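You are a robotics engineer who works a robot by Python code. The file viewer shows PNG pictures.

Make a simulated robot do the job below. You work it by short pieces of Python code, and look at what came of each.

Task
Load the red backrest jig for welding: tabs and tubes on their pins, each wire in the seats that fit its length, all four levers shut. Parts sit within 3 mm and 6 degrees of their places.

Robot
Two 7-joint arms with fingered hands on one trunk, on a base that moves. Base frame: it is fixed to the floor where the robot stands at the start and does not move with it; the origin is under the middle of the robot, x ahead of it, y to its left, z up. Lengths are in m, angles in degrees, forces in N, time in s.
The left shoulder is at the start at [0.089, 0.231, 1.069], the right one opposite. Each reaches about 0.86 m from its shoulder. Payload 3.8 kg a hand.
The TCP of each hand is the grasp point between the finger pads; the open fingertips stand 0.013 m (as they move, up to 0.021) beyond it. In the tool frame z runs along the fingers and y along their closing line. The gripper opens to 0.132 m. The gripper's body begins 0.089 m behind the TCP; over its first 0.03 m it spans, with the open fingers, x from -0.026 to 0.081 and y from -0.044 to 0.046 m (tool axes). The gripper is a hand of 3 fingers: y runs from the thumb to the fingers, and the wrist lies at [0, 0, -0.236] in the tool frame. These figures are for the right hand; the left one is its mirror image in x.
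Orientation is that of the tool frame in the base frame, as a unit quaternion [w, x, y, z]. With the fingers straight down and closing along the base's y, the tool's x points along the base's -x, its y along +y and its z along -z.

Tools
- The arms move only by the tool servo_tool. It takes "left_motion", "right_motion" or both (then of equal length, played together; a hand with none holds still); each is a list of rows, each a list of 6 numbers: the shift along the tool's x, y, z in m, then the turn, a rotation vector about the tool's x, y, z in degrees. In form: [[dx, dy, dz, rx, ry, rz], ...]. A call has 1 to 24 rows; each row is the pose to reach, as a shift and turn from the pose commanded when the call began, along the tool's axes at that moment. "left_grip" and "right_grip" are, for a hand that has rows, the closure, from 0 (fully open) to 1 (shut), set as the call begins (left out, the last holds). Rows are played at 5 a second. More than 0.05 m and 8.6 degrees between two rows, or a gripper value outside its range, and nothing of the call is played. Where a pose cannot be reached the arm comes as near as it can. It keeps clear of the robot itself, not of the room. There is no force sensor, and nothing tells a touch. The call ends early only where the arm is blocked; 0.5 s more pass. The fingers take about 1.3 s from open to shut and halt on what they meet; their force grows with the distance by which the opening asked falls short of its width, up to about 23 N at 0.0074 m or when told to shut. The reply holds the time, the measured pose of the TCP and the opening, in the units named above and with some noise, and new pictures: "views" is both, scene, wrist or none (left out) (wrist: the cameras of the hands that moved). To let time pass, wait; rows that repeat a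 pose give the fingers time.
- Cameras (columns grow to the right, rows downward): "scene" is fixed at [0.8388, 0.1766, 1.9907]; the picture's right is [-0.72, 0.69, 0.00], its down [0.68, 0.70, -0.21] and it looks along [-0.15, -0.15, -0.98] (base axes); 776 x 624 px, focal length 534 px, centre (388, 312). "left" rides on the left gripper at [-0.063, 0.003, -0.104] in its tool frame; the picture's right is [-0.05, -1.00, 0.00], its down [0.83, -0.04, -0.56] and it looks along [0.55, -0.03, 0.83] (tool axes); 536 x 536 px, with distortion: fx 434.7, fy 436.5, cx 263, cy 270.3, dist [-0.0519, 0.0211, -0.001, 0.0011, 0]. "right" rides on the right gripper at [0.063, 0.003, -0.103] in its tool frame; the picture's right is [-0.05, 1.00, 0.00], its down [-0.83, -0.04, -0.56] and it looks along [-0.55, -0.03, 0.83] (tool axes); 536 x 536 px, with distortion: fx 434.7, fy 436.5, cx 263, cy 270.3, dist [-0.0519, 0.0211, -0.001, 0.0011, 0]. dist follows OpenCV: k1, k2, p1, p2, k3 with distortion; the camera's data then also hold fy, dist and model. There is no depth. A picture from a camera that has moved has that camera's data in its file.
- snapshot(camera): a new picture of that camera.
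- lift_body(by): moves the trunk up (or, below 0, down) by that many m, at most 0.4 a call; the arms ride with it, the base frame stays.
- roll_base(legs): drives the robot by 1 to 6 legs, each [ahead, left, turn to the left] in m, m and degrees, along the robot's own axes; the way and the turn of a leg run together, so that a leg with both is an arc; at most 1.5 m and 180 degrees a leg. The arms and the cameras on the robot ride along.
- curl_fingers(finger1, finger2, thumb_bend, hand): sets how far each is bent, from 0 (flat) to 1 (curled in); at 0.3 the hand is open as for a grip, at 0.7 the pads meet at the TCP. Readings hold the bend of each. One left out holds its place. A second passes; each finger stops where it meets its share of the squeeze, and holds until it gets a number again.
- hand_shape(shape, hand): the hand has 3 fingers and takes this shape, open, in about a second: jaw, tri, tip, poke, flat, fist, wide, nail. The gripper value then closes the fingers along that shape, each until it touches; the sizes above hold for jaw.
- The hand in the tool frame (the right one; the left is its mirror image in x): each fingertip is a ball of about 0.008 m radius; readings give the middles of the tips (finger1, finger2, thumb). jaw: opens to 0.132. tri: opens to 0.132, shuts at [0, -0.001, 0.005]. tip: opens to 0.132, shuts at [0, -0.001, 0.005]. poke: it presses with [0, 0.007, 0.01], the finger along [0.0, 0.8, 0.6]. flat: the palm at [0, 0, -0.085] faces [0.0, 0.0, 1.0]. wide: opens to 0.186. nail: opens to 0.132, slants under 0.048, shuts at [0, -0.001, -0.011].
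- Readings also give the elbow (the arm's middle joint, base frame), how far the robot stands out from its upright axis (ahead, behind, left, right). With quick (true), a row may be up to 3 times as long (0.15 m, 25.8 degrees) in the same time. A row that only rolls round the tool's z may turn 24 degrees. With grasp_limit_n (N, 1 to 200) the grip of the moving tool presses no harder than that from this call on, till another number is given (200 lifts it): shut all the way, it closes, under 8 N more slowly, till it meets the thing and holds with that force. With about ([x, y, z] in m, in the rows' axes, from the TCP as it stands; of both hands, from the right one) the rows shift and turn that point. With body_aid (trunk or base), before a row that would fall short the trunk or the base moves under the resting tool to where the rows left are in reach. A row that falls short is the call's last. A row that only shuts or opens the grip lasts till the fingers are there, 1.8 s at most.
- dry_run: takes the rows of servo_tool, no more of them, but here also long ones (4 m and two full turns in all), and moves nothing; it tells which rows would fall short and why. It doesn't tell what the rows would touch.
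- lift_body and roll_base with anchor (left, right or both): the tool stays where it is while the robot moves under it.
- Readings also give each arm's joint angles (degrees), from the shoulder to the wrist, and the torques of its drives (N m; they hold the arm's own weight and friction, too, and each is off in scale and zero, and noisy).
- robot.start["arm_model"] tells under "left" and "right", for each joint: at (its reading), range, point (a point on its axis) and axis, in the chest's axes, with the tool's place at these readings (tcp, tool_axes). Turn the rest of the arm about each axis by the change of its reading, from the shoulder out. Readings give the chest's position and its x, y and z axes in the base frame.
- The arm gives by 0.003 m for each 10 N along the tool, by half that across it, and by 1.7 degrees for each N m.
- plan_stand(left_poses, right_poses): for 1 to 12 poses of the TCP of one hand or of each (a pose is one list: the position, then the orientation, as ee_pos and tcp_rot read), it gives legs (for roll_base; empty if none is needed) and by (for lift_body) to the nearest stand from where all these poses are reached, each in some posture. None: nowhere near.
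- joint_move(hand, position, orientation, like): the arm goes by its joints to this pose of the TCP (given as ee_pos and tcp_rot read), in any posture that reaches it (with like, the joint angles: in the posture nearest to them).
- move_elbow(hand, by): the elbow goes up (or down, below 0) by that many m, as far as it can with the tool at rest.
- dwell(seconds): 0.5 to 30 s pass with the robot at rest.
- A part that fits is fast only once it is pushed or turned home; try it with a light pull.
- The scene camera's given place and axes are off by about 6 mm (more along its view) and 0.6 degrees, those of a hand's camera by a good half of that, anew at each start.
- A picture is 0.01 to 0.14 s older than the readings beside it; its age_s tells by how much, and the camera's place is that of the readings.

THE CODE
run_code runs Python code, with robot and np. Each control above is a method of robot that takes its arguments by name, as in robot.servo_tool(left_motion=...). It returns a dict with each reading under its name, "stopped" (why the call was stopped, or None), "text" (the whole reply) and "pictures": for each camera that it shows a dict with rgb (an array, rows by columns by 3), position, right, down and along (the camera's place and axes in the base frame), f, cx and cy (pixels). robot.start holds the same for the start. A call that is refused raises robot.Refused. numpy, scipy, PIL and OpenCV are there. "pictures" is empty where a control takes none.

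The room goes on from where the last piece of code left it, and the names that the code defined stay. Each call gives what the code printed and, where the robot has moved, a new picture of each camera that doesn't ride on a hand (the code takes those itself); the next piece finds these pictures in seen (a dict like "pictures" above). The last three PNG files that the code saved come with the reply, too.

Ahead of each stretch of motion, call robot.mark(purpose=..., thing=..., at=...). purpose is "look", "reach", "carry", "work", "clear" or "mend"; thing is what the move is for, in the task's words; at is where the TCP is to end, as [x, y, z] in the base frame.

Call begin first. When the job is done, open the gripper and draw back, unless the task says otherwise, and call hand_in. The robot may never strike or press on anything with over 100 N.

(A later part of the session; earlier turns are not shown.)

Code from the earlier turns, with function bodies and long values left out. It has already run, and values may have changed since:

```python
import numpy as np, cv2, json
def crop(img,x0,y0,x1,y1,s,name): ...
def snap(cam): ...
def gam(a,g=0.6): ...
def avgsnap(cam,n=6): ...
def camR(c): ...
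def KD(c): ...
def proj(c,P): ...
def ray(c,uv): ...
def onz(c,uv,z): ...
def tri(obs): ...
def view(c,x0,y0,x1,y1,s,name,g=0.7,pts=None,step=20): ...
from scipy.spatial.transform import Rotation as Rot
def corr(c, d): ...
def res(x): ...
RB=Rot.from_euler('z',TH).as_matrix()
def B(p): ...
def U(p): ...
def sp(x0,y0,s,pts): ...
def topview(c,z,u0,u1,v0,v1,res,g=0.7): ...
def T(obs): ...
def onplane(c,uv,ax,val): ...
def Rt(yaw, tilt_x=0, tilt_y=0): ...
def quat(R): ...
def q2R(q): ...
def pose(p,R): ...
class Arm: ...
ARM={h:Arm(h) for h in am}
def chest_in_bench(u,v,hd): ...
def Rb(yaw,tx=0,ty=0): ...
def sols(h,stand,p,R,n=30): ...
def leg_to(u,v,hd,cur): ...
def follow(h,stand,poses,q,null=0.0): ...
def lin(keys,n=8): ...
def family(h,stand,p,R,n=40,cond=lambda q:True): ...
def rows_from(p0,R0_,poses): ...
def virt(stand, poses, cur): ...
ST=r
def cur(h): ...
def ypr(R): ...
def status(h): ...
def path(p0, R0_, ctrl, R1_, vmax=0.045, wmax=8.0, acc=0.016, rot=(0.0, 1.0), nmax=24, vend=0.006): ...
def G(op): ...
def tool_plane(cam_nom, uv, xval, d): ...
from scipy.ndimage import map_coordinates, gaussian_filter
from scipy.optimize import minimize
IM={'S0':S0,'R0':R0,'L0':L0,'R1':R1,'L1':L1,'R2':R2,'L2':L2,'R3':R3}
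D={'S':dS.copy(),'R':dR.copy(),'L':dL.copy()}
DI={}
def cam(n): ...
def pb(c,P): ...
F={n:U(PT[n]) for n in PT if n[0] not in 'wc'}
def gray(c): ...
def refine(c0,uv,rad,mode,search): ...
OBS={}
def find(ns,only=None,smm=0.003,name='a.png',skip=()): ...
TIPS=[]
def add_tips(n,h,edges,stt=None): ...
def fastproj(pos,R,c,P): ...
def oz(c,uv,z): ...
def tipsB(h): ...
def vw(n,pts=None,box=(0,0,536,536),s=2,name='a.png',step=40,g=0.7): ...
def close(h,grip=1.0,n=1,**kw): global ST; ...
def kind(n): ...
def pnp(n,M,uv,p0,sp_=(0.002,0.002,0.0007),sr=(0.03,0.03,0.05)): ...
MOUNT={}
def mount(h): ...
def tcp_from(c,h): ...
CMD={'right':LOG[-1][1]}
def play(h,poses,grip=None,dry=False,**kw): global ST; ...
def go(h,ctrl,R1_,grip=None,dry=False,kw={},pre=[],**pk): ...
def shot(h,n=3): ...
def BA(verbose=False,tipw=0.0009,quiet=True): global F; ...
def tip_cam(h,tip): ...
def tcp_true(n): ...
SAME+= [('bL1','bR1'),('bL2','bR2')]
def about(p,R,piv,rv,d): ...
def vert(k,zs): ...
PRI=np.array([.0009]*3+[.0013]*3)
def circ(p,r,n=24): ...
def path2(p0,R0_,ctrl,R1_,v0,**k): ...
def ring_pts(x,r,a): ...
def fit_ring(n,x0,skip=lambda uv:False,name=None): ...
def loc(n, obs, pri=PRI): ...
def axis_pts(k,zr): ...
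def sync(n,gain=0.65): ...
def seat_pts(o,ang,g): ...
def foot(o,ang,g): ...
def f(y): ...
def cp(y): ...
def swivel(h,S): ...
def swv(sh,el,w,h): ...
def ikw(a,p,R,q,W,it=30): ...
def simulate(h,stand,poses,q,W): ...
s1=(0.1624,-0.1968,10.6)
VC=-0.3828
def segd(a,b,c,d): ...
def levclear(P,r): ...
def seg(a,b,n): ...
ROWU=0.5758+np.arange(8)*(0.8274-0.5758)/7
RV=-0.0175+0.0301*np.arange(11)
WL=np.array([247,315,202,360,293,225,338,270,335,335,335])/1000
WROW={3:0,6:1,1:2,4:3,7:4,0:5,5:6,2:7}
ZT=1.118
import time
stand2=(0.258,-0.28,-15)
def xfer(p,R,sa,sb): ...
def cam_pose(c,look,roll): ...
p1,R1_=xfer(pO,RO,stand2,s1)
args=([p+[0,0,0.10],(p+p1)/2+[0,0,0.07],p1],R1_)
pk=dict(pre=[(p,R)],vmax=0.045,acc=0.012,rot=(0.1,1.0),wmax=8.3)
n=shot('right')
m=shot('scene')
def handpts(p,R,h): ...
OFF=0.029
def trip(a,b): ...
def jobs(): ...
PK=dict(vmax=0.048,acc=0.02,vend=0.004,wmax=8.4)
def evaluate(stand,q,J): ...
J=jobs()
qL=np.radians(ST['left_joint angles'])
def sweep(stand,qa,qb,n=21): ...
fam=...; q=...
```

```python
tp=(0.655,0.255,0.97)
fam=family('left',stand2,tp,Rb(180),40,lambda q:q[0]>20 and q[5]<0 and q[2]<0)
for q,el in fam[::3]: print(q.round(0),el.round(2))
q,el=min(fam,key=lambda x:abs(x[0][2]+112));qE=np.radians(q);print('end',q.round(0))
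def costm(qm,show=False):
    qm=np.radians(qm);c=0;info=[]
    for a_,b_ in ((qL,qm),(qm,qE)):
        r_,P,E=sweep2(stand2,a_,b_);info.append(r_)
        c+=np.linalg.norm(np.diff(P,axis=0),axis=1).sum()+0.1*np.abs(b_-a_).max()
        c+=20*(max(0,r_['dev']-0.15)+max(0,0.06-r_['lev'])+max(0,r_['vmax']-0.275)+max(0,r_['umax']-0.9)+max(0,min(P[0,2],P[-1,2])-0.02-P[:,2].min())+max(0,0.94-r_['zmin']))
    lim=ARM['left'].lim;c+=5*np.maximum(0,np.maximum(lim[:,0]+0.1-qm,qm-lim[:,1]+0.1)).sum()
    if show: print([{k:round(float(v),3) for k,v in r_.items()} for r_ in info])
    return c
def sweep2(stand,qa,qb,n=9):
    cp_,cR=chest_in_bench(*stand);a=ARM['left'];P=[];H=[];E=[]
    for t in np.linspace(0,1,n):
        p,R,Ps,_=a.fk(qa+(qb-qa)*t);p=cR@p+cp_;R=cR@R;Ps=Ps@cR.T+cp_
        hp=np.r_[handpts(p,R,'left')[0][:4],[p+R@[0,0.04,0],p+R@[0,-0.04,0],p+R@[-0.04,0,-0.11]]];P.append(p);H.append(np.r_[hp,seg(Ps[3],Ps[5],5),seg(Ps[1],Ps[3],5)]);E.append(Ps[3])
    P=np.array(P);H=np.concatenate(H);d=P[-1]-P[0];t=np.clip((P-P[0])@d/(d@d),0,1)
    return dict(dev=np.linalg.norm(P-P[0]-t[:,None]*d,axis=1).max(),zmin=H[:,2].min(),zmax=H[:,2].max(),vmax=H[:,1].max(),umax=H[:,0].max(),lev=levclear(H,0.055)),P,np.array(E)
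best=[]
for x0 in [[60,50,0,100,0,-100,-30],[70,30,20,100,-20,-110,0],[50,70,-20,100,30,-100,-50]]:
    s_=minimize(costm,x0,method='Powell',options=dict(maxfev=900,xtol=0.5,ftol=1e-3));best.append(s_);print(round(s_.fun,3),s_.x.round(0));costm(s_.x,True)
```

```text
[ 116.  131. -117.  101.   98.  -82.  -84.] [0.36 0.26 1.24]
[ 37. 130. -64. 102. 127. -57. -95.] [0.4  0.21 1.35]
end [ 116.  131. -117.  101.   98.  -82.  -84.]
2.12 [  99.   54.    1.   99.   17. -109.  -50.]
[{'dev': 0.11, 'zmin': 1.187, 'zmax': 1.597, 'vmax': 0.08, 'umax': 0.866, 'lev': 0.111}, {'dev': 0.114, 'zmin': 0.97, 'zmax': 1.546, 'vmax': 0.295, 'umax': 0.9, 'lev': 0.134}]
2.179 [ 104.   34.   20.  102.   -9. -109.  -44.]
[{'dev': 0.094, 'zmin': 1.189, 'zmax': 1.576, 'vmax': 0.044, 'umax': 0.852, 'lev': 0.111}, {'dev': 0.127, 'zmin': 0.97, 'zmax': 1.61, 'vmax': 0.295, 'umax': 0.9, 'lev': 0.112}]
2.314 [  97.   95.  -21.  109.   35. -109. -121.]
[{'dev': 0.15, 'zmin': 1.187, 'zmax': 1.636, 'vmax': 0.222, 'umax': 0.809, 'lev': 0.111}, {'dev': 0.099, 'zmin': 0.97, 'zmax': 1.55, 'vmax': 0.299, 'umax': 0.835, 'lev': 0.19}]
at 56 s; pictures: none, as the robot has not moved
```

```python
robot.mark(purpose='reach',thing='copper wire',at=[float(x) for x in B((0.662,0.283,0.856))])
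leg=leg_to(*stand2,ST['robot x, y, heading']);print(leg)
ST=robot.roll_base(legs=[leg]);print(ST['text'])
x_,y_,h_=ST['robot x, y, heading'];s2=(*U((x_,y_,0))[:2],h_-12.5);print(s2)
CMD['right']=cur('right');CMD['left']=cur('left');status('left');status('right')
n=shot('right');vw(n,np.array(list(F.values())))
m=shot('left');vw(m,np.array(list(F.values())),name='b.png')
```

```text
[0.09941708758902712, -0.0799920589039065, -25.6]
clock: 58.5
left_ee_pos: [0.7308, 0.0043, 1.2374]
left_tcp_rot: [0.0, 0.023, 1.0, 0.002]
left_opening: 0.1321
left_shape: jaw
left_bend: [0.3, 0.3, 0.3]
left_fingertips: [[-0.0124, 0.0739, 0.0052], [0.0117, 0.0739, 0.005], [-0.0006, -0.0746, 0.0039]]
left_joint angles: [140.2, -13.3, 97.0, 94.9, -117.0, -115.3, 30.2]
left_joint torques: [9.04, 7.08, -7.51, -2.18, -0.02, -0.01, -0.05]
left_elbow: [0.5626, -0.2014, 1.3367]
right_ee_pos: [0.5792, -0.508, 1.0828]
right_tcp_rot: [0.067, -0.303, 0.923, 0.229]
right_opening: 0.1312
right_shape: jaw
right_bend: [0.3, 0.3, 0.31]
right_fingertips: [[0.0118, 0.0734, 0.0046], [-0.0123, 0.0735, 0.0053], [-0.0008, -0.0759, 0.0043]]
right_joint angles: [81.4, 115.8, -59.1, 131.4, 137.8, -72.5, -95.8]
right_joint torques: [5.27, 4.83, 6.29, -3.11, 0.42, 0.12, -0.16]
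right_elbow: [0.3238, -0.7684, 1.2939]
trunk travel left (down, up): [-0.468, 0.013]
robot x, y, heading: [0.3145, -0.2236, -2.8]
stands out: [0.495, 0.28, 0.332, 0.619]
chest position: [0.3072, -0.224, 1.1729]
chest axes: [[0.9813, -0.0486, -0.1863], [0.0495, 0.9988, 0.0003], [0.186, -0.0095, 0.9825]]
(np.float64(0.2586491965626592), np.float64(-0.2863700457755505), -15.3)
left t 58.5 tcp [ 0.7144 -0.154   1.2374] rpy [  0.23   0.01 -15.14] open 0.1321 elbow [ 0.506 -0.318  1.337] q [140.2, -13.3, 97.0, 94.9, -117.0, -115.3, 30.2] stopped None trunk 0.013
right t 58.5 tcp [ 0.4555 -0.6213  1.0828] rpy [ 23.31 -15.21  20.69] open 0.1312 elbow [ 0.15  -0.82   1.294] q [81.4, 115.8, -59.1, 131.4, 137.8, -72.5, -95.8] stopped None trunk 0.013
R23 tcp by camera [ 0.4558 -0.6202  1.0841] [ 23.45 -15.27  20.73] - cmd [0.3 1.1 1.3]
at 58 s; pictures: scene, a.png, b.png
```

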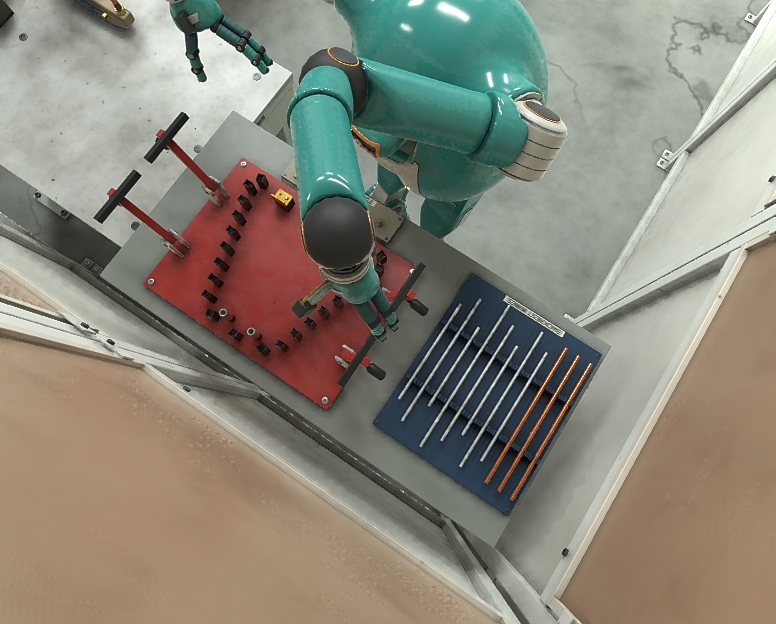

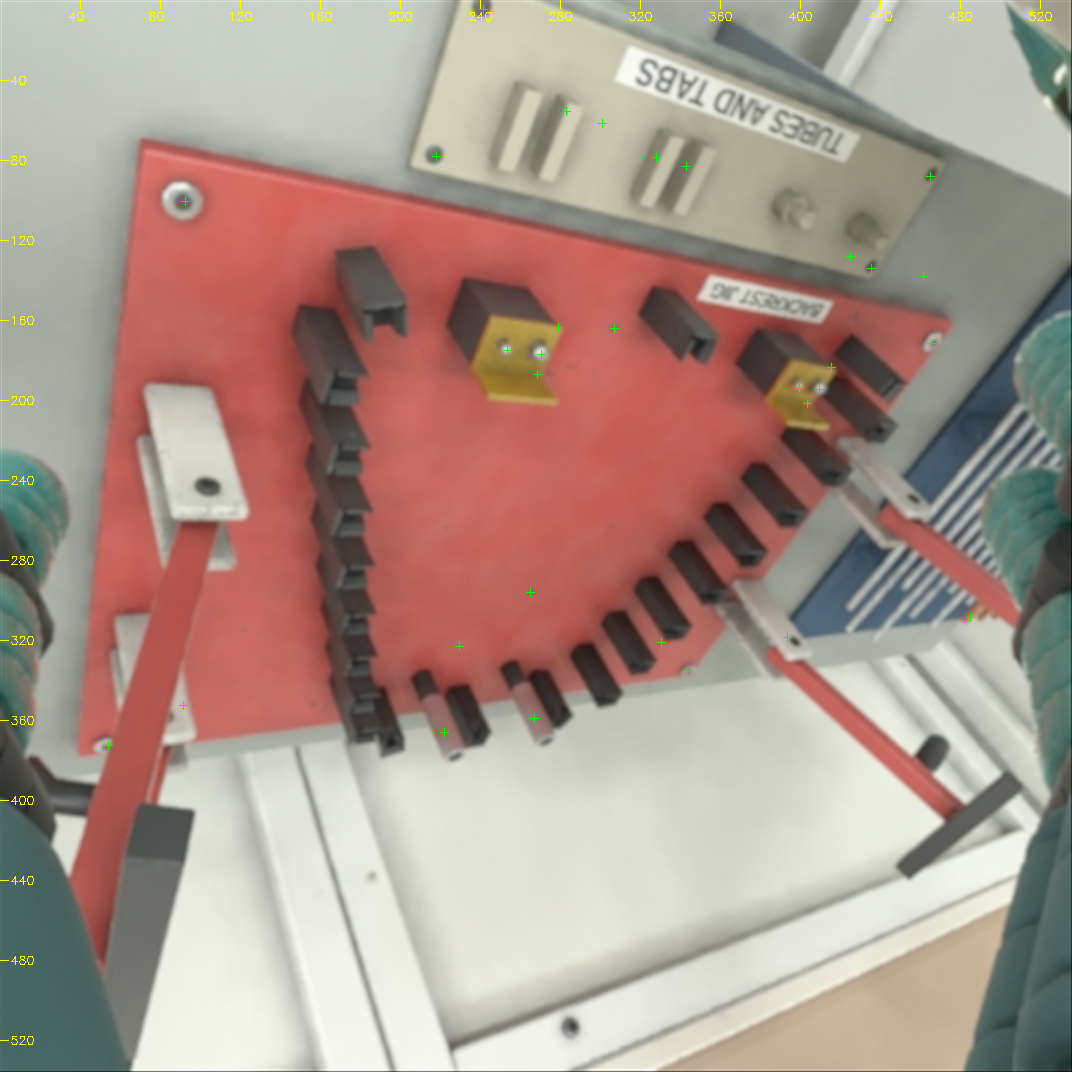

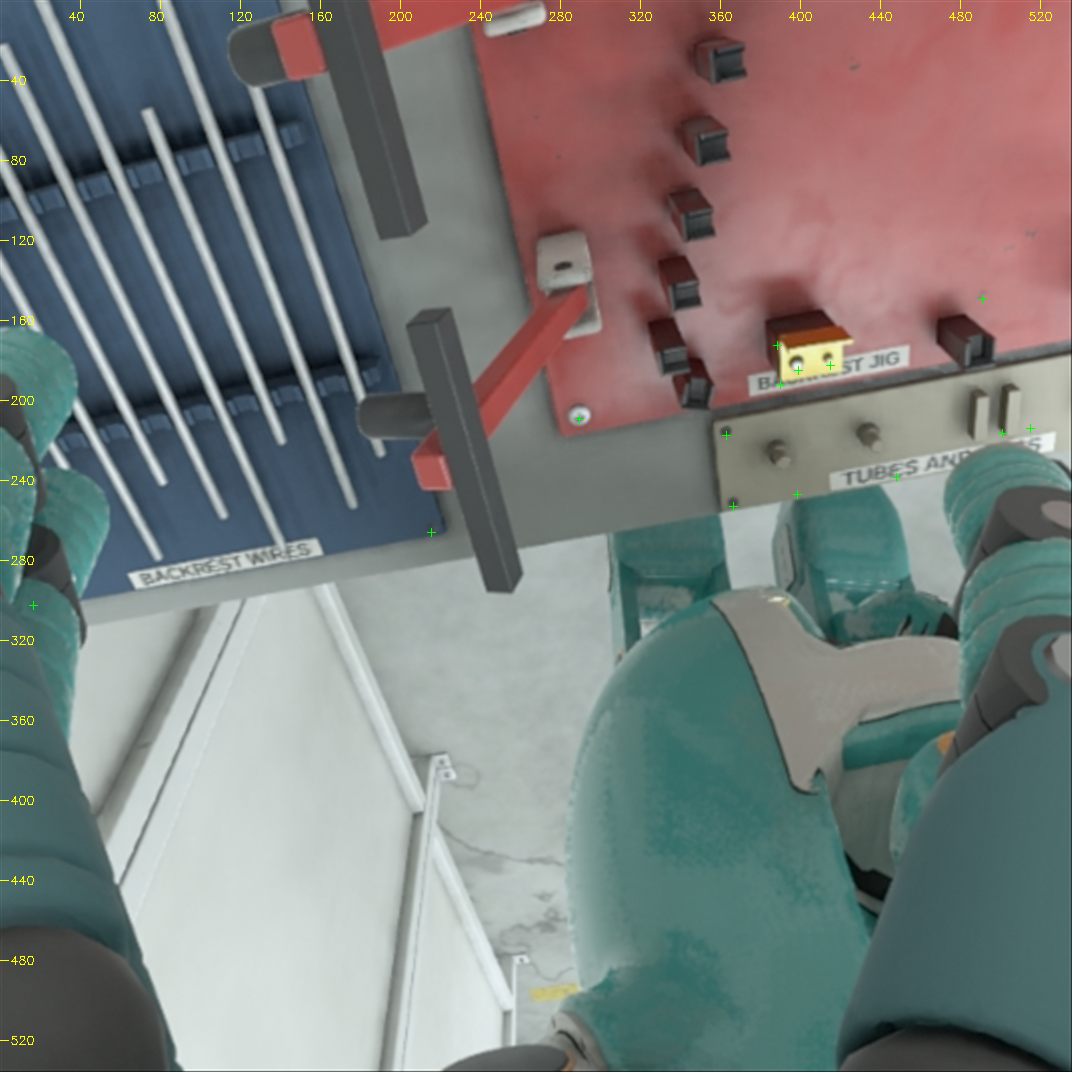

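```python
stand2=tuple(float(v) for v in s2);qL=np.radians(ST['left_joint angles'])
tp=(0.655,0.19,1.02)
fam=family('left',stand2,tp,Rb(180),60,lambda q:q[0]>20 and q[5]<0 and q[2]<0)
for q,el in fam[::2]: print(q.round(0),el.round(2))
cp_,cR=chest_in_bench(*stand2)
# start from the simulated rack posture and go back up to the way-point, so that the servo leads to it
qr,_=ikw(ARM['left'],cR.T@(np.array([0.662,RV[10],0.856])-cp_),cR.T@Rb(180),np.radians([100,119,-128,93,107,-56,-91]),np.ones(7))
o=simulate('left',stand2,lin([((0.662,RV[10],0.856),Rb(180)),(tp,Rb(180))],12),qr,np.ones(7));qE=np.radians(o[-1][0]);print(np.degrees(qr).round(0),o[-1][0].round(0),o[-1][1])
def costm(qm,show=False):
    qm=np.radians(qm);c=0;info=[]
    for a_,b_ in ((qL,qm),(qm,qE)):
        r_,P,E=sweep2(stand2,a_,b_);info.append(r_)
        c+=np.linalg.norm(np.diff(P,axis=0),axis=1).sum()+0.1*np.abs(b_-a_).max()
        c+=20*(max(0,r_['dev']-0.14)+max(0,0.07-r_['lev'])+max(0,r_['vmax']-0.255)+max(0,r_['umax']-0.86)+max(0,min(P[0,2],P[-1,2])-0.02-P[:,2].min())+max(0,0.94-r_['zmin']))
    lim=ARM['left'].lim;c+=5*np.maximum(0,np.maximum(lim[:,0]+0.1-qm,qm-lim[:,1]+0.1)).sum()
    if show: print([{k:round(float(v),3) for k,v in r_.items()} for r_ in info])
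    return c
best=[]
for x0 in [[99,54,1,99,17,-109,-50],[100,70,-10,108,25,-109,-70]]:
    s_=minimize(costm,x0,method='Powell',options=dict(maxfev=1000,xtol=0.5,ftol=1e-3));best.append(s_);print(round(s_.fun,3),s_.x.round(0));costm(s_.x,True)
```

```text
[ 164.  143. -131.  109.   82. -115.  -73.] [0.39 0.24 1.13]
[ 126.  132. -113.  110.   97.  -94.  -73.] [0.36 0.25 1.23]
[ 111.  130. -103.  111.  102.  -88.  -74.] [0.36 0.25 1.26]
[ 34. 137. -54. 110. 130. -61. -88.] [0.39 0.18 1.39]
[ 100.  118. -130.   91.  110.  -53.  -94.] [ 107.  130. -100.  111.  103.  -87.  -74.] [0.3612 0.2447 1.2653]
1.711 [ 108.   63.   -1.   98.   18. -109.  -69.]
[{'dev': 0.104, 'zmin': 1.191, 'zmax': 1.652, 'vmax': 0.1, 'umax': 0.828, 'lev': 0.111}, {'dev': 0.125, 'zmin': 1.02, 'zmax': 1.606, 'vmax': 0.245, 'umax': 0.86, 'lev': 0.151}]
1.706 [ 102.   71.  -10.  104.   23. -109.  -82.]
[{'dev': 0.123, 'zmin': 1.188, 'zmax': 1.645, 'vmax': 0.125, 'umax': 0.822, 'lev': 0.111}, {'dev': 0.108, 'zmin': 1.02, 'zmax': 1.566, 'vmax': 0.245, 'umax': 0.86, 'lev': 0.151}]
at 58 s; pictures: none, as the robot has not moved
```

```python
qm=np.radians(best[1].x)
def fkb(h,q,stand):
    cp_,cR=chest_in_bench(*stand);p,R,_,_=ARM[h].fk(q);return cR@p+cp_,cR@R
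pm,Rm_=fkb('left',qm,stand2);print(pm,Rm_[:,2])
def jm(h,p,R,q):
    global ST
    ST=robot.joint_move(hand=h,position=[float(v) for v in B(p)],orientation=[float(v) for v in quat(RB@R)],like=[float(v) for v in np.degrees(q)]);CMD[h]=(np.array(p,float),R);status(h)
jm('left',pm,Rm_,qm)
qa=np.radians(ST['left_joint angles']);r_,_,_=sweep2(stand2,qa,qE);print(r_)
if ST['stopped'] is None and np.abs(qa-qm).max()<0.25 and r_['dev']<0.18:
    jm('left',tp,Rb(180),qE)
    m=shot('left');vw(m,np.array(list(F.values())),name='b.png')
```

```text
[0.8121 0.0126 1.5522] [ 0.9625  0.2713 -0.0026]
left t 62.7 tcp [0.8119 0.0128 1.5524] rpy [-89.44  69.2  106.43] open 0.1321 elbow [0.593 0.116 1.306] q [106.5, 78.0, -19.5, 103.4, 30.6, -105.8, -75.2] stopped None trunk 0.013
{'dev': np.float64(0.10881341753186546), 'zmin': np.float64(1.0200001819488558), 'zmax': np.float64(1.5758206692128414), 'vmax': np.float64(0.24468123722262722), 'umax': np.float64(0.8551882791414481), 'lev': np.float64(0.15057143620447647)}
left t 65.6 tcp [0.6542 0.1896 1.0198] rpy [ -0.11   0.01 179.9 ] open 0.1321 elbow [0.364 0.244 1.278] q [101.3, 129.4, -96.3, 110.8, 104.6, -84.9, -74.1] stopped None trunk 0.013
at 66 s; pictures: scene, b.png
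```

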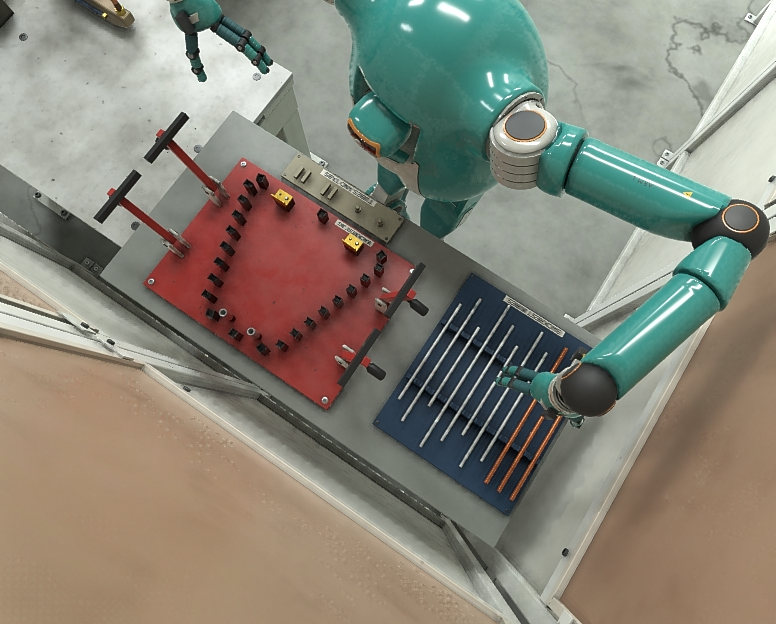

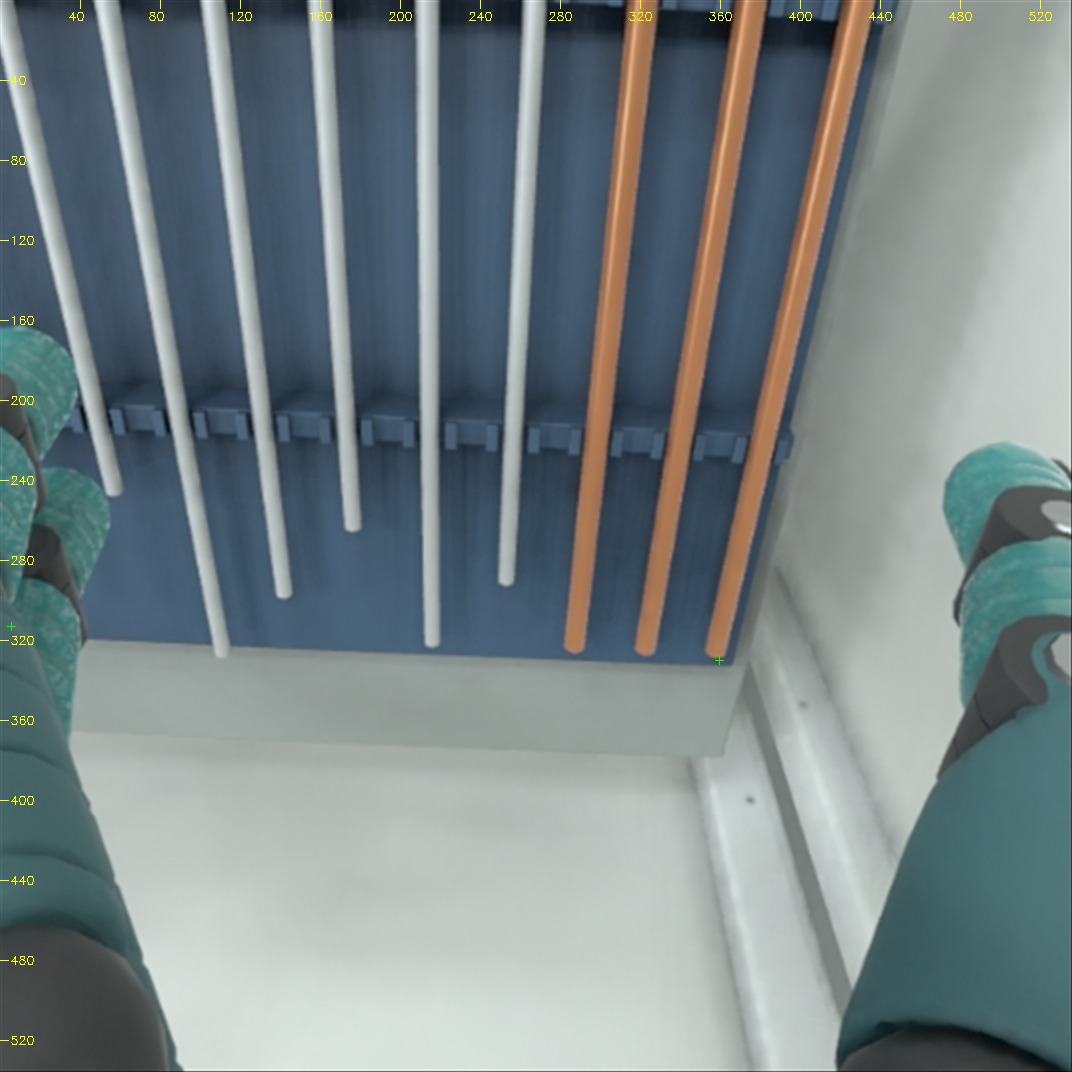

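```python
t_,Rs_=mount('right');print(np.mean(t_,0),np.std(t_,0))
Rm=MOUNT['right'][1];Mx=np.diag([-1.,1,1])
MOUNT['left']=(np.array([-0.0632,0.003,-0.1038]),Mx@Rm@np.diag([-1.,1,1]));print(MOUNT['left'][1].T)
t_,Rs_=mount('left');print(Rs_[0].T)
GONE=['tube1','tube2','tabA_big','tabA_sm','tabB_big','tabB_sm','pinL','pinR','bR1','bR2','bL1','bL2']
live=[k for k in F if k not in GONE]
find(['R22','R23','L3','L4'],only=live,smm=0.004)
```

```text
[[ 0.063   0.0022 -0.1046]
 [ 0.0644  0.0037 -0.1036]
 [ 0.0646  0.0012 -0.1042]
 [ 0.0635  0.0038 -0.1041]
 [ 0.0639  0.0032 -0.1033]
 [ 0.0655  0.0021 -0.1038]
 [ 0.0638  0.0011 -0.1045]
 [ 0.0639  0.0011 -0.1065]
 [ 0.0642  0.0033 -0.1018]
 [ 0.0631  0.0038 -0.1024]
 [ 0.0635  0.0021 -0.1039]
 [ 0.0641  0.0024 -0.1041]
 [ 0.0638  0.0022 -0.1041]
 [ 0.0632  0.0014 -0.1023]
 [ 0.0642  0.002  -0.1051]
 [ 0.0638  0.001  -0.1053]
 [ 0.0637  0.0009 -0.1054]
 [ 0.0632  0.0026 -0.1055]
 [ 0.0637  0.0036 -0.1036]
 [ 0.0642  0.0044 -0.1045]
 [ 0.0628  0.004  -0.1046]]
[ 0.0638  0.0025 -0.1042] [0.0006 0.0011 0.0011]
[[-0.0519 -0.9987 -0.0004]
 [ 0.8306 -0.043  -0.5553]
 [ 0.5545 -0.0291  0.8317]]
[[-0.065   0.0038 -0.1023]
 [-0.0634  0.0028 -0.1032]]
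[[-0.0504 -0.9987 -0.0009]
 [ 0.8301 -0.0414 -0.556 ]
 [ 0.5553 -0.0288  0.8312]]
at 66 s; pictures: a.png
```

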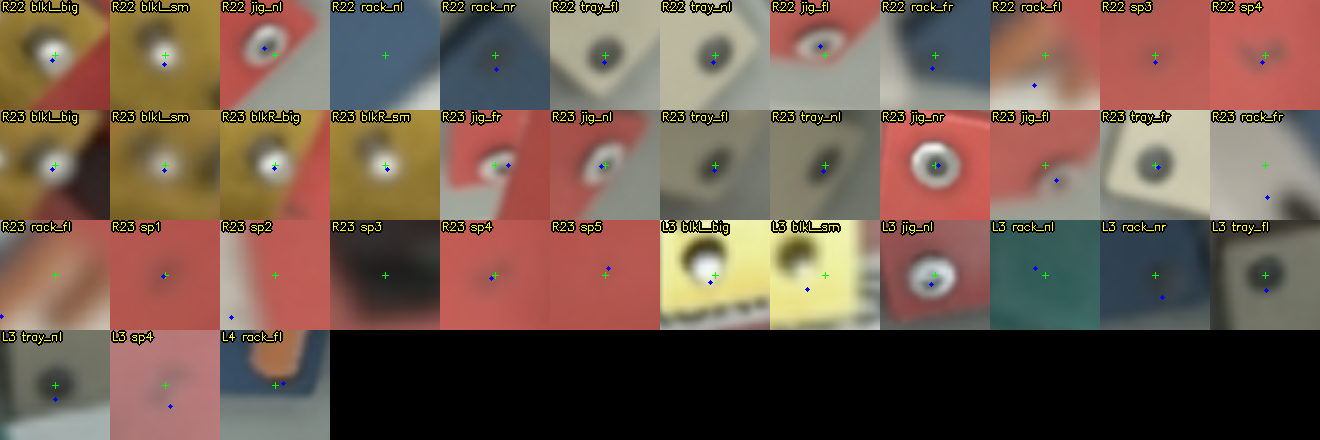

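```python
for k in [('R22','jig_nl'),('R22','rack_nl'),('R22','jig_fl'),('R22','rack_fr'),('R22','rack_fl'),('R23','jig_fr'),('R23','jig_fl'),('R23','rack_fr'),('R23','rack_fl'),('R23','sp2'),('R23','sp3'),('R23','sp5'),('L3','blkL_big'),('L3','blkL_sm'),('L3','rack_nl'),('L3','rack_nr'),('L4','rack_fl')]: OBS.pop(k,None)
OBS['L3','blkL_big']=np.array([398.7,182.7]);OBS['R22','jig_nl']=np.array([287.7,208.3]);OBS['R22','jig_fl']=np.array([106.8,386])
MOUNT['left']=(np.array([-0.0636,0.003,-0.1038]),MOUNT['left'][1])
WR=np.array([0.003]*8+[0.004]*3)
ZW=0.847
WIRE={i:np.array([0.6615-WL[i]/2,RV[i],0.6615+WL[i]/2,RV[i]]) for i in range(11)}
def wire_ends(i,w=None,z=None):
    w=WIRE[i] if w is None else w;z=(ZW if z is None else z)+WR[i];return np.array([w[0],w[1],z]),np.array([w[2],w[3],z])
def chan(n,ch='r'):
    c=IM[n]
    if ch not in c:
        a=(c['avg']/255.)**2.2
        c[ch]=a[...,0] if ch=='r' else a[...,1] if ch=='g' else a.mean(2)
    return c[ch]
def endcirc(A,Bb,r):
    d=(A-Bb)/np.linalg.norm(A-Bb);e1=np.cross(d,[0,0,1.]);e1/=np.linalg.norm(e1);e2=np.cross(d,e1);a=np.linspace(0,2*np.pi,16,endpoint=False)
    return A+r*(np.cos(a)[:,None]*e1+np.sin(a)[:,None]*e2)
def meas_wire(n,A,Bb,r,srch=0.004,ns=14):
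    c=cam(n);g=chan(n,'r');H,W=g.shape;ts=np.linspace(0.04,0.96,ns*3);P=A+(Bb-A)*ts[:,None];Q=(B(P)-c['position'])@camR(c).T
    ok=(Q[:,2]>0.03)&(np.abs(Q[:,:2]/Q[:,2:]).max(1)<0.8)
    if ok.sum()<2: return np.zeros((0,2)),[]
    P=P[ok];z=Q[ok,2];uv=pb(c,P);tg=pb(c,P+(Bb-A)*0.001)-uv;tg/=np.linalg.norm(tg,axis=1,keepdims=True);out=[];lo_=[]
    for p,t,zz in zip(uv,tg,z):
        nn=np.array([-t[1],t[0]]);rp=r*c['f']/zz;w=rp+srch*c['f']/zz+2.5
        if not(w<p[0]<W-w and 3<p[1]<H-3): continue
        s_=np.arange(-w,w,0.1);pr=np.mean([map_coordinates(g,[p[1]+s_*nn[1]+k*t[1],p[0]+s_*nn[0]+k*t[0]],order=1,mode='nearest') for k in(-1.5,0,1.5)],0)
        k=max(3,int(2*rp/0.1));box=np.convolve(pr,np.ones(k)/k,'same');j=np.argmax(box);hi=box[j];lo=max(pr[:8].mean(),pr[-8:].mean())
        if hi<2.2*lo or hi<0.12: continue
        th=lo+0.35*(hi-lo);ab=pr>th;j0=j1=j
        while j0>0 and ab[j0]: j0-=1
        while j1<len(pr)-1 and ab[j1]: j1+=1
        if j0==0 or j1==len(pr)-1 or abs((j1-j0)*0.1-2*rp)>max(2.0,0.5*rp): continue
        out.append(p+nn*(s_[j0]+s_[j1])/2)
    out=np.array(out).reshape(-1,2);ends=[]
    if len(out)<3: return np.zeros((0,2)),[]
    for e,(E,O) in enumerate(((A,Bb),(Bb,A))):
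        q=(B(E)-c['position'])@camR(c).T
        if q[2]<0.03 or np.abs(q[:2]/q[2]).max()>0.8: continue
        p=pb(c,E)[0];t=p-pb(c,E+(O-E)*0.02)[0];sc=np.linalg.norm(t)/np.linalg.norm((O-E)*0.02);t/=np.linalg.norm(t);nn=np.array([-t[1],t[0]])
        if not(6<p[0]<W-6 and 6<p[1]<H-6): continue
        near=out[np.argsort(np.linalg.norm(out-p,axis=1))[:3]]
        if np.linalg.norm(near[0]-p)>0.04*sc+5: continue
        ax=pb(c,seg(A,Bb,200));off=np.mean([(x-ax[np.argmin(np.linalg.norm(ax-x,axis=1))])@nn for x in near]);ext=((pb(c,endcirc(E,O,r))-p)@t).max()
        w=srch*c['f']/q[2]+3;s_=np.arange(-w,w,0.1);p2=p+nn*off+t*ext
        pr=map_coordinates(g,[p2[1]+s_*t[1],p2[0]+s_*t[0]],order=1,mode='nearest');lo=pr[-10:].mean();d=-np.gradient(gaussian_filter(pr,5));j=np.argmax(d)
        if pr[max(0,j-20)]<2.2*lo or j<8 or j>len(pr)-12: continue
        ends.append((e,p2+t*s_[j]))
    return out[np.unique(np.linspace(0,len(out)-1,min(ns,len(out))).astype(int))],ends
WOBS={}
def see_wires(n,ids,name=None,box=(0,0,536,536),s=2):
    pts=[]
    for i in ids:
        cl,en=meas_wire(n,*wire_ends(i),WR[i])
        if len(cl): WOBS[n,i]=(cl,en);pts+=list(cl)+[e[1] for e in en]
        else: WOBS.pop((n,i),None)
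    print(n,{i:(len(WOBS[n,i][0]),[e[0] for e in WOBS[n,i][1]]) for i in ids if (n,i) in WOBS})
    if name: view(cam(n),*box,s,name,pts=np.array(pts),step=40)
see_wires('S0',range(11),'a.png',(365,265,610,525),4)
see_wires('L4',range(11),'b.png');see_wires('L3',range(11),'c.png')
for n_ in ['L0','L1','L2','R0','R1','R2']: see_wires(n_,range(11))
```

```text
S0 {0: (14, [0, 1]), 1: (14, [0, 1]), 2: (14, [0, 1]), 3: (14, [1]), 4: (14, [0, 1]), 5: (14, [0, 1]), 6: (14, [0, 1]), 7: (14, [0, 1]), 8: (14, [0, 1]), 9: (14, [0, 1]), 10: (14, [0, 1])}
L4 {2: (14, [1]), 3: (14, []), 4: (14, [1]), 5: (14, [1]), 6: (14, []), 7: (14, [1]), 8: (14, []), 9: (14, [1]), 10: (14, [1])}
L3 {0: (14, [0, 1]), 1: (14, [0]), 2: (14, [0, 1]), 3: (14, []), 4: (14, [0]), 5: (14, [0]), 6: (14, []), 7: (4, [])}
L0 {}
L1 {10: (3, [0])}
L2 {0: (10, [0]), 1: (11, [0]), 2: (4, [0]), 3: (11, []), 4: (7, [0]), 6: (7, [0]), 8: (5, [0]), 9: (4, [0]), 10: (3, [0])}
R0 {0: (14, [0, 1]), 1: (14, [0])}
R1 {0: (14, [0, 1]), 1: (14, [0]), 2: (14, [0, 1]), 3: (10, [0])}
R2 {0: (14, [0]), 1: (14, [0, 1]), 2: (14, [0, 1]), 3: (14, []), 4: (9, [1])}
at 66 s; pictures: a.png, b.png, c.png
```

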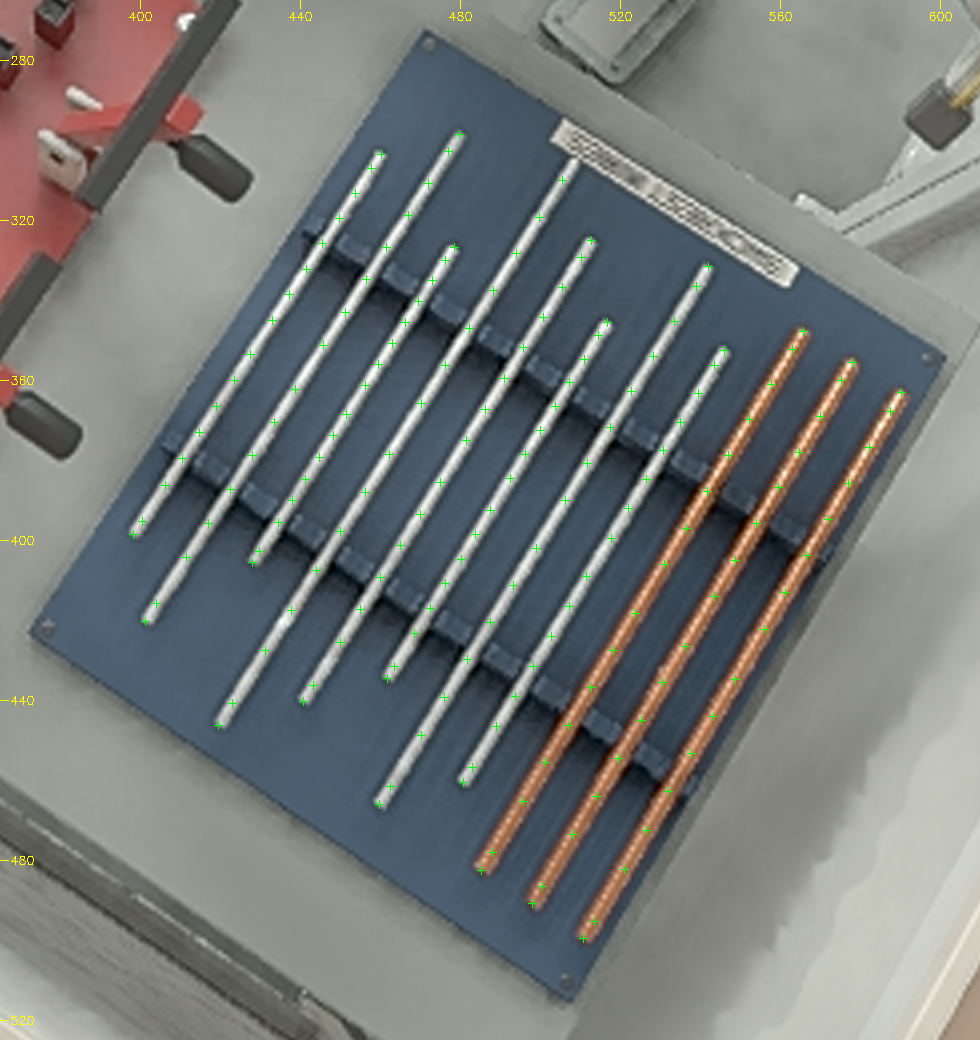

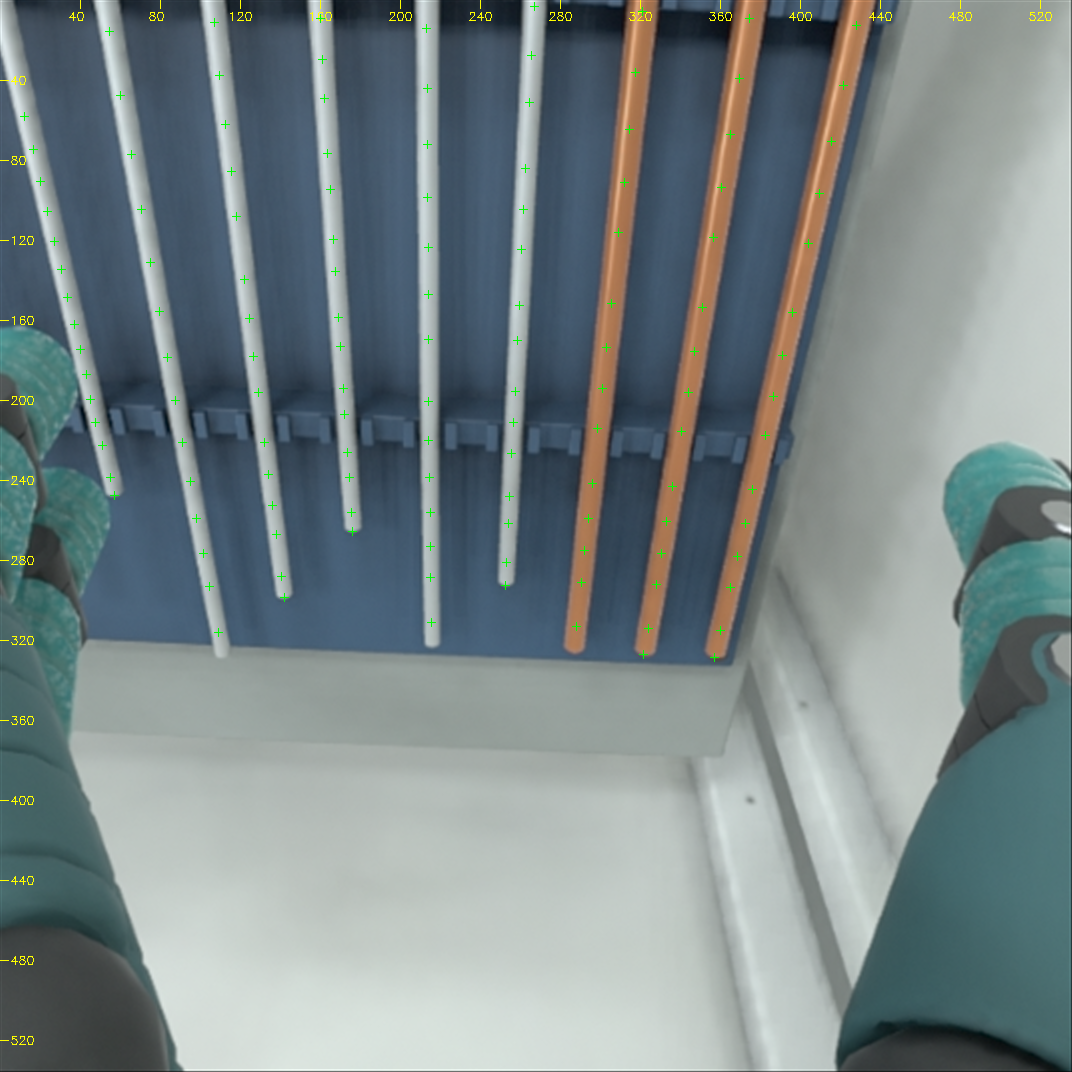

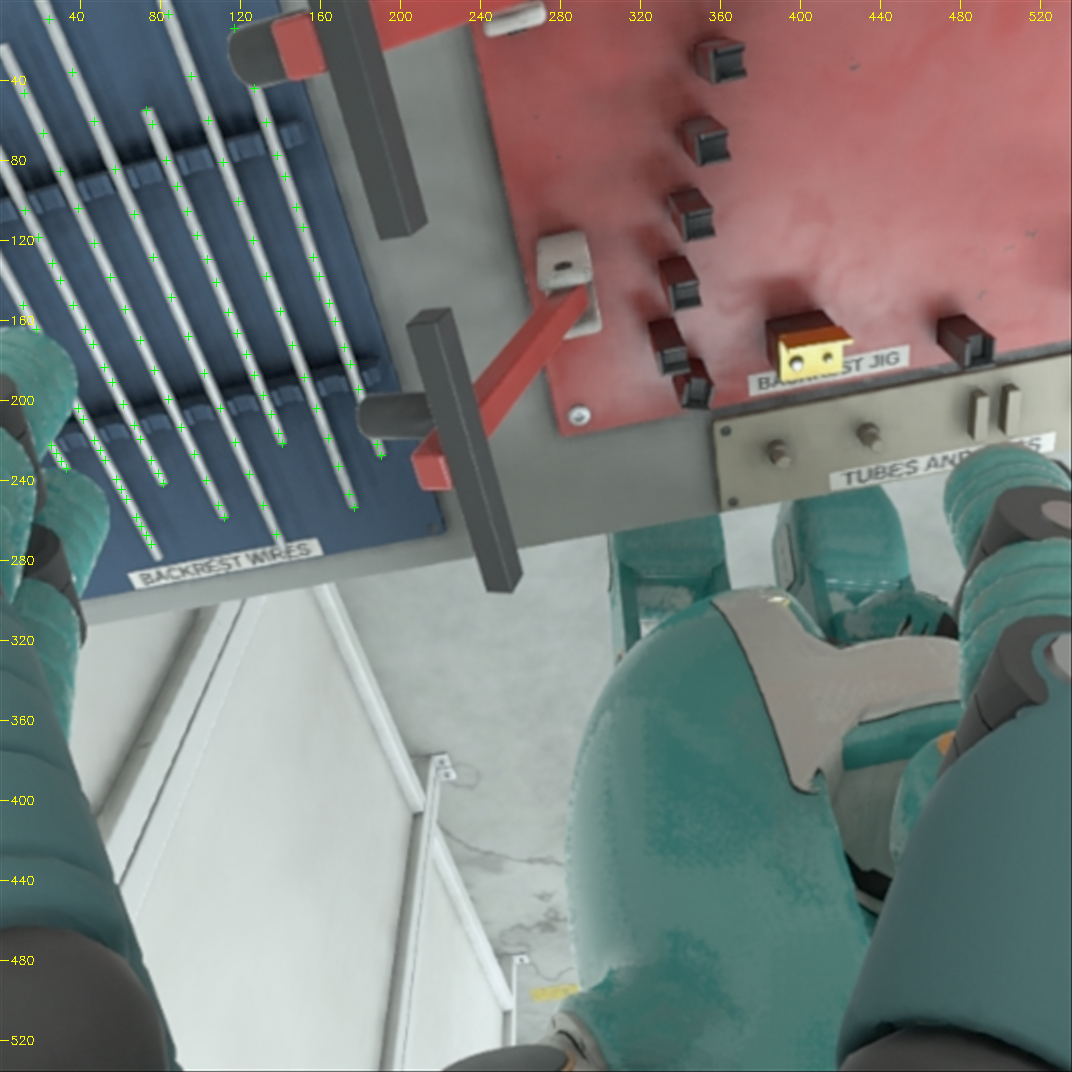

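```python
from scipy.sparse import lil_matrix
WOBS['L3',0]=(WOBS['L3',0][0],[e for e in WOBS['L3',0][1] if e[0]==0])
def add_tips(n,h,edges):
    for i,e in edges.items(): TIPS.append((n,tip_cam(h,IM[n]['st'][h+'_fingertips'][i]),np.array(e)))
def und(c,uv): return np.c_[cv2.undistortPoints(np.array(uv,float).reshape(-1,1,2),*KD(c)).reshape(-1,2),np.ones(len(uv))]
def BA(verbose=False,tipw=0.0009):
    global F,ZW
    ims=[n for n in IM if any(k[0]==n for k in list(OBS)+list(WOBS))];hi=[n for n in ims if n[0]!='S'];fs=[k for k in F if any(o[1]==k for o in OBS)]
    x0=np.r_[D['S'],D['R'],D['L'],np.concatenate([DI.get(n,np.zeros(6)) for n in hi]),np.concatenate([F[k] for k in fs]),np.concatenate([WIRE[i] for i in range(11)]),ZW,0.008]
    iD={k:np.arange(6)+6*j for j,k in enumerate('SRL')};iI={n:np.arange(6)+18+6*j for j,n in enumerate(hi)};o=18+6*len(hi);iF={k:np.arange(3)+o+3*j for j,k in enumerate(fs)};o+=3*len(fs);iW={i:np.arange(4)+o+4*i for i in range(11)};iZ=o+44;iR=o+45
    blocks=[]
    rob=lambda e: np.sign(e)*np.sqrt(8*(np.sqrt(1+e*e/4)-1))
    def camfun(n):
        R0_=camR(IM[n]);p0=IM[n]['position']
        def g(y):
            e=y[:6]+(y[6:12] if n in hi else 0);return p0+R0_.T@e[:3],cv2.Rodrigues(e[3:])[0].T@R0_
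        return g,(np.r_[iD[n[0]],iI[n]] if n in hi else iD[n[0]])
    for (n,k),uv in OBS.items():
        g,ix=camfun(n)
        def f(y,g=g,n=n,uv=uv):
            pos,R=g(y);P=(y[-3:]@RB.T)[None];z=((P-pos)@R[2])[0];return rob((fastproj(pos,R,IM[n],P)[0]-uv)/np.hypot(0.25 if n[0]=='S' else 0.35,0.00015*IM[n]['f']/z))
        blocks.append((f,np.r_[ix,iF[k]],(n,k)))
    for (n,i),(cl,en) in WOBS.items():
        g,ix=camfun(n);dn=und(IM[n],cl)
        def f(y,g=g,n=n,i=i,dn=dn,en=en):
            pos,R=g(y);A,Bb=wire_ends(i,y[-5:-1],y[-1]);a,b=R@(B(A)-pos),R@(B(Bb)-pos);l=np.cross(a,b);l/=np.hypot(l[0],l[1])
            r=list(rob(dn@l*IM[n]['f']/0.4)*np.sqrt(min(1,2.5/len(dn))))
            for e,uv in en:
                E,O=((A,Bb),(Bb,A))[e];q=fastproj(pos,R,IM[n],B(np.r_[[E,E+(O-E)*0.02],endcirc(E,O,WR[i])]));t=q[0]-q[1];t/=np.linalg.norm(t)
                r.append(rob((((q[2:]-uv)@t).max())/(0.35 if n[0]=='S' else 0.5)))
            return np.array(r)
        blocks.append((f,np.r_[ix,iW[i],iZ],(n,i)))
    for n,P,e in TIPS:
        dn=und(IM[n],e)
        def f(y,dn=dn,P=P):
            w=dn@cv2.Rodrigues(y[3:6])[0].T;w/=np.linalg.norm(w,axis=1,keepdims=True);return (np.linalg.norm(np.cross(w,P-y[:3]),axis=1)-y[6])/tipw/np.sqrt(len(dn)/2)
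        blocks.append((f,np.r_[iD[n[0]],iR],(n,'tip')))
    for a,b in SAME:
        if a in fs and b in fs: blocks.append((lambda y:np.array([(y[0]-y[1])/0.0002]),np.array([iF[a][2],iF[b][2]]),('same',a)))
    sig=np.full(len(x0),0.02);mu=x0.copy();sig[:6]=[.005,.005,.01,.008,.008,.008];sig[6:18]=[.003,.003,.005,.005,.005,.005]*2;mu[:18+6*len(hi)]=0;sig[18:18+6*len(hi)]=np.tile(PRI,len(hi));sig[iR]=0.0005
    x=x0.copy()
    for it in range(12):
        Hs=np.diag(1/sig**2);gr=(x-mu)/sig**2;cost=0.5*(((x-mu)/sig)**2).sum();rep=[]
        for f,ix,tag in blocks:
            y=x[ix];r=f(y);Jb=np.empty((len(r),len(ix)))
            for j in range(len(ix)):
                y2=y.copy();y2[j]+=1e-6;Jb[:,j]=(f(y2)-r)/1e-6
            Hs[np.ix_(ix,ix)]+=Jb.T@Jb;gr[ix]+=Jb.T@r;cost+=0.5*r@r
            if np.abs(r).max()>2.5: rep.append((tag,float(np.abs(r).max().round(1))))
        dx=-np.linalg.solve(Hs,gr);x+=dx*(1 if it<6 else 0.5)
        if np.abs(dx).max()<3e-5: break
    sd=np.sqrt(np.diag(np.linalg.inv(Hs)))
    for k in 'SRL': D[k]=x[iD[k]].copy()
    for n in hi: DI[n]=x[iI[n]].copy()
    for k in fs: F[k]=x[iF[k]].copy()
    for i in range(11): WIRE[i]=x[iW[i]].copy()
    ZW=x[iZ];print('it',it,'cost',round(cost,1),'blocks',len(blocks),'ZW',ZW.round(4),sd[iZ].round(4),'plate',F['sp1'][2].round(4),'out',rep);print(np.c_[(x[:18].reshape(3,6)*1000).round(1),(sd[:18].reshape(3,6)*1000).round(1)])
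    if verbose:
        for i in range(11): w=WIRE[i];print(i,w,'mid',((w[0]+w[2])/2).round(4),'len',(w[2]-w[0]).round(4),(sd[iW[i]]*1000).round(1))
        print({n:(DI[n]*1000).round(1).tolist() for n in hi if n[0]=='L'})
add_tips('L4','left',{0:sp(0,0,2,[(77,378),(72,354),(55,335),(30,327)]),1:sp(0,0,2,[(109,515),(103,492),(86,475),(62,469)]),2:sp(0,0,2,[(944,497),(950,472),(970,452),(1000,443)])})
t0=time.time();BA(True);print(time.time()-t0)
for n_ in ['S0','L4','L3','L2','L1','R0','R1','R2']: see_wires(n_,range(11))
WOBS['L3',0]=(WOBS['L3',0][0],[e for e in WOBS['L3',0][1] if e[0]==0])
BA(True)
see_wires('L3',[],None);view(cam('L3'),0,0,220,300,4,'a.png',pts=np.concatenate([WOBS['L3',i][0] for i in range(7)]))
```

```text
it 5 cost 98.6 blocks 241 ZW 0.8499 0.0008 plate 0.8328 out [(('S0', 'tray_fr'), 2.9), (('R1', 'rack_nr'), 2.8), (('R1', 0), 3.1)]
[[ 4.9 -4.3 11.  -1.9  5.8 -0.9  2.4  2.3  1.2  2.   1.9  0.9]
 [-0.7  1.2  4.  -4.5  1.4  8.5  0.3  0.5  0.7  0.9  1.   1. ]
 [ 0.6  1.9 -7.4 -2.3 -1.3 -1.1  0.6  0.7  0.9  1.9  1.6  1.3]]
0 [ 0.5403 -0.0188  0.7813 -0.0183] mid 0.6608 len 0.241 [0.5 0.4 0.9 0.5]
1 [0.5068 0.0111 0.8165 0.0117] mid 0.6616 len 0.3097 [0.5 0.4 0.7 0.5]
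2 [0.5623 0.0409 0.7604 0.0412] mid 0.6614 len 0.198 [0.5 0.4 0.5 0.5]
3 [0.4843 0.0707 0.8398 0.0709] mid 0.662 len 0.3554 [0.8 0.5 0.9 0.5]
4 [0.5174 0.1006 0.8051 0.1006] mid 0.6612 len 0.2877 [0.6 0.5 0.6 0.5]
5 [0.5509 0.1303 0.7718 0.1304] mid 0.6614 len 0.2209 [0.7 0.6 0.6 0.6]
6 [0.4951 0.1601 0.8276 0.1601] mid 0.6614 len 0.3324 [0.7 0.5 0.9 0.6]
7 [0.5292 0.1897 0.7942 0.1899] mid 0.6617 len 0.265 [0.9 0.6 0.7 0.6]
8 [0.4976 0.2197 0.8259 0.2197] mid 0.6617 len 0.3283 [0.7 0.6 0.9 0.7]
9 [0.4975 0.2495 0.8253 0.2496] mid 0.6614 len 0.3278 [0.7 0.6 0.8 0.7]
10 [0.4974 0.2794 0.8255 0.2797] mid 0.6615 len 0.3282 [0.7 0.6 0.8 0.8]
{'L0': [-0.2, -1.0, 0.4, 0.6, -0.0, -0.6], 'L1': [-0.3, -0.0, -0.1, 0.1, -0.2, -0.3], 'L2': [0.2, -0.3, -0.3, 0.4, -0.3, 0.2], 'L3': [-0.0, 1.0, -0.0, -0.9, 0.2, 0.8], 'L4': [-0.2, 0.3, -0.6, -0.2, -0.1, -0.4]}
3.0062098503112793
S0 {0: (14, [0, 1]), 1: (14, [0, 1]), 2: (14, [0, 1]), 3: (14, [1]), 4: (14, [0, 1]), 5: (14, [0, 1]), 6: (14, [0, 1]), 7: (14, [0, 1]), 8: (14, [0, 1]), 9: (14, [0, 1]), 10: (14, [0, 1])}
L4 {2: (14, [1]), 3: (14, []), 4: (14, [1]), 5: (14, [1]), 6: (14, [1]), 7: (14, [1]), 8: (14, [1]), 9: (14, [1]), 10: (14, [1])}
L3 {0: (14, [0, 1]), 1: (14, [0]), 2: (14, [0, 1]), 3: (14, []), 4: (14, [0]), 5: (14, [0]), 6: (14, []), 7: (4, [])}
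L2 {0: (10, [0]), 1: (11, [0]), 2: (4, [0]), 3: (10, []), 4: (7, [0]), 6: (7, [0]), 8: (5, [0]), 9: (4, [0]), 10: (3, [0])}
L1 {}
R0 {0: (14, [0, 1]), 1: (14, [])}
R1 {0: (14, [0, 1]), 1: (14, [0]), 2: (14, [0, 1]), 3: (9, [0])}
R2 {0: (14, [0]), 1: (14, [0, 1]), 2: (14, [0, 1]), 3: (14, []), 4: (8, [1])}
it 3 cost 94.7 blocks 240 ZW 0.8497 0.0008 plate 0.8328 out [(('S0', 'tray_fr'), 2.9), (('R1', 'rack_nr'), 2.7), (('R0', 0), 2.5), (('R1', 0), 3.2)]
[[ 4.7 -4.5 10.9 -2.1  6.  -0.8  2.4  2.4  1.2  2.   2.   0.9]
 [-0.7  1.2  4.  -4.4  1.4  8.5  0.3  0.5  0.7  0.9  1.   1. ]
 [ 0.5  1.9 -7.3 -2.1 -1.1 -0.9  0.6  0.7  0.9  1.9  1.6  1.3]]
0 [ 0.5403 -0.0189  0.7817 -0.0183] mid 0.661 len 0.2414 [0.5 0.4 0.8 0.5]
1 [0.5065 0.0111 0.8164 0.0116] mid 0.6615 len 0.3099 [0.5 0.4 0.7 0.5]
2 [0.5623 0.0409 0.7604 0.0412] mid 0.6614 len 0.1981 [0.5 0.4 0.5 0.5]
3 [0.4844 0.0707 0.8397 0.0709] mid 0.662 len 0.3553 [0.8 0.5 0.9 0.5]
4 [0.5173 0.1006 0.8051 0.1006] mid 0.6612 len 0.2878 [0.6 0.5 0.6 0.6]
5 [0.551  0.1303 0.7718 0.1304] mid 0.6614 len 0.2209 [0.7 0.6 0.6 0.6]
6 [0.4951 0.1601 0.8273 0.1601] mid 0.6612 len 0.3322 [0.7 0.5 0.7 0.6]
7 [0.529  0.1898 0.7943 0.1899] mid 0.6616 len 0.2652 [0.9 0.6 0.7 0.6]
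8 [0.4975 0.2198 0.8258 0.2198] mid 0.6616 len 0.3284 [0.7 0.6 0.7 0.7]
9 [0.4974 0.2496 0.8255 0.2497] mid 0.6614 len 0.3281 [0.7 0.6 0.8 0.7]
10 [0.4973 0.2795 0.8257 0.2797] mid 0.6615 len 0.3284 [0.7 0.7 0.8 0.8]
{'L0': [-0.3, -1.0, 0.3, 0.6, -0.0, -0.6], 'L1': [-0.2, -0.1, 0.0, 0.1, -0.2, -0.2], 'L2': [0.1, -0.3, -0.3, 0.3, -0.2, 0.1], 'L3': [-0.0, 1.0, -0.0, -0.9, 0.2, 0.9], 'L4': [-0.2, 0.3, -0.7, -0.1, -0.1, -0.3]}
L3 {}
at 66 s; pictures: a.png
```

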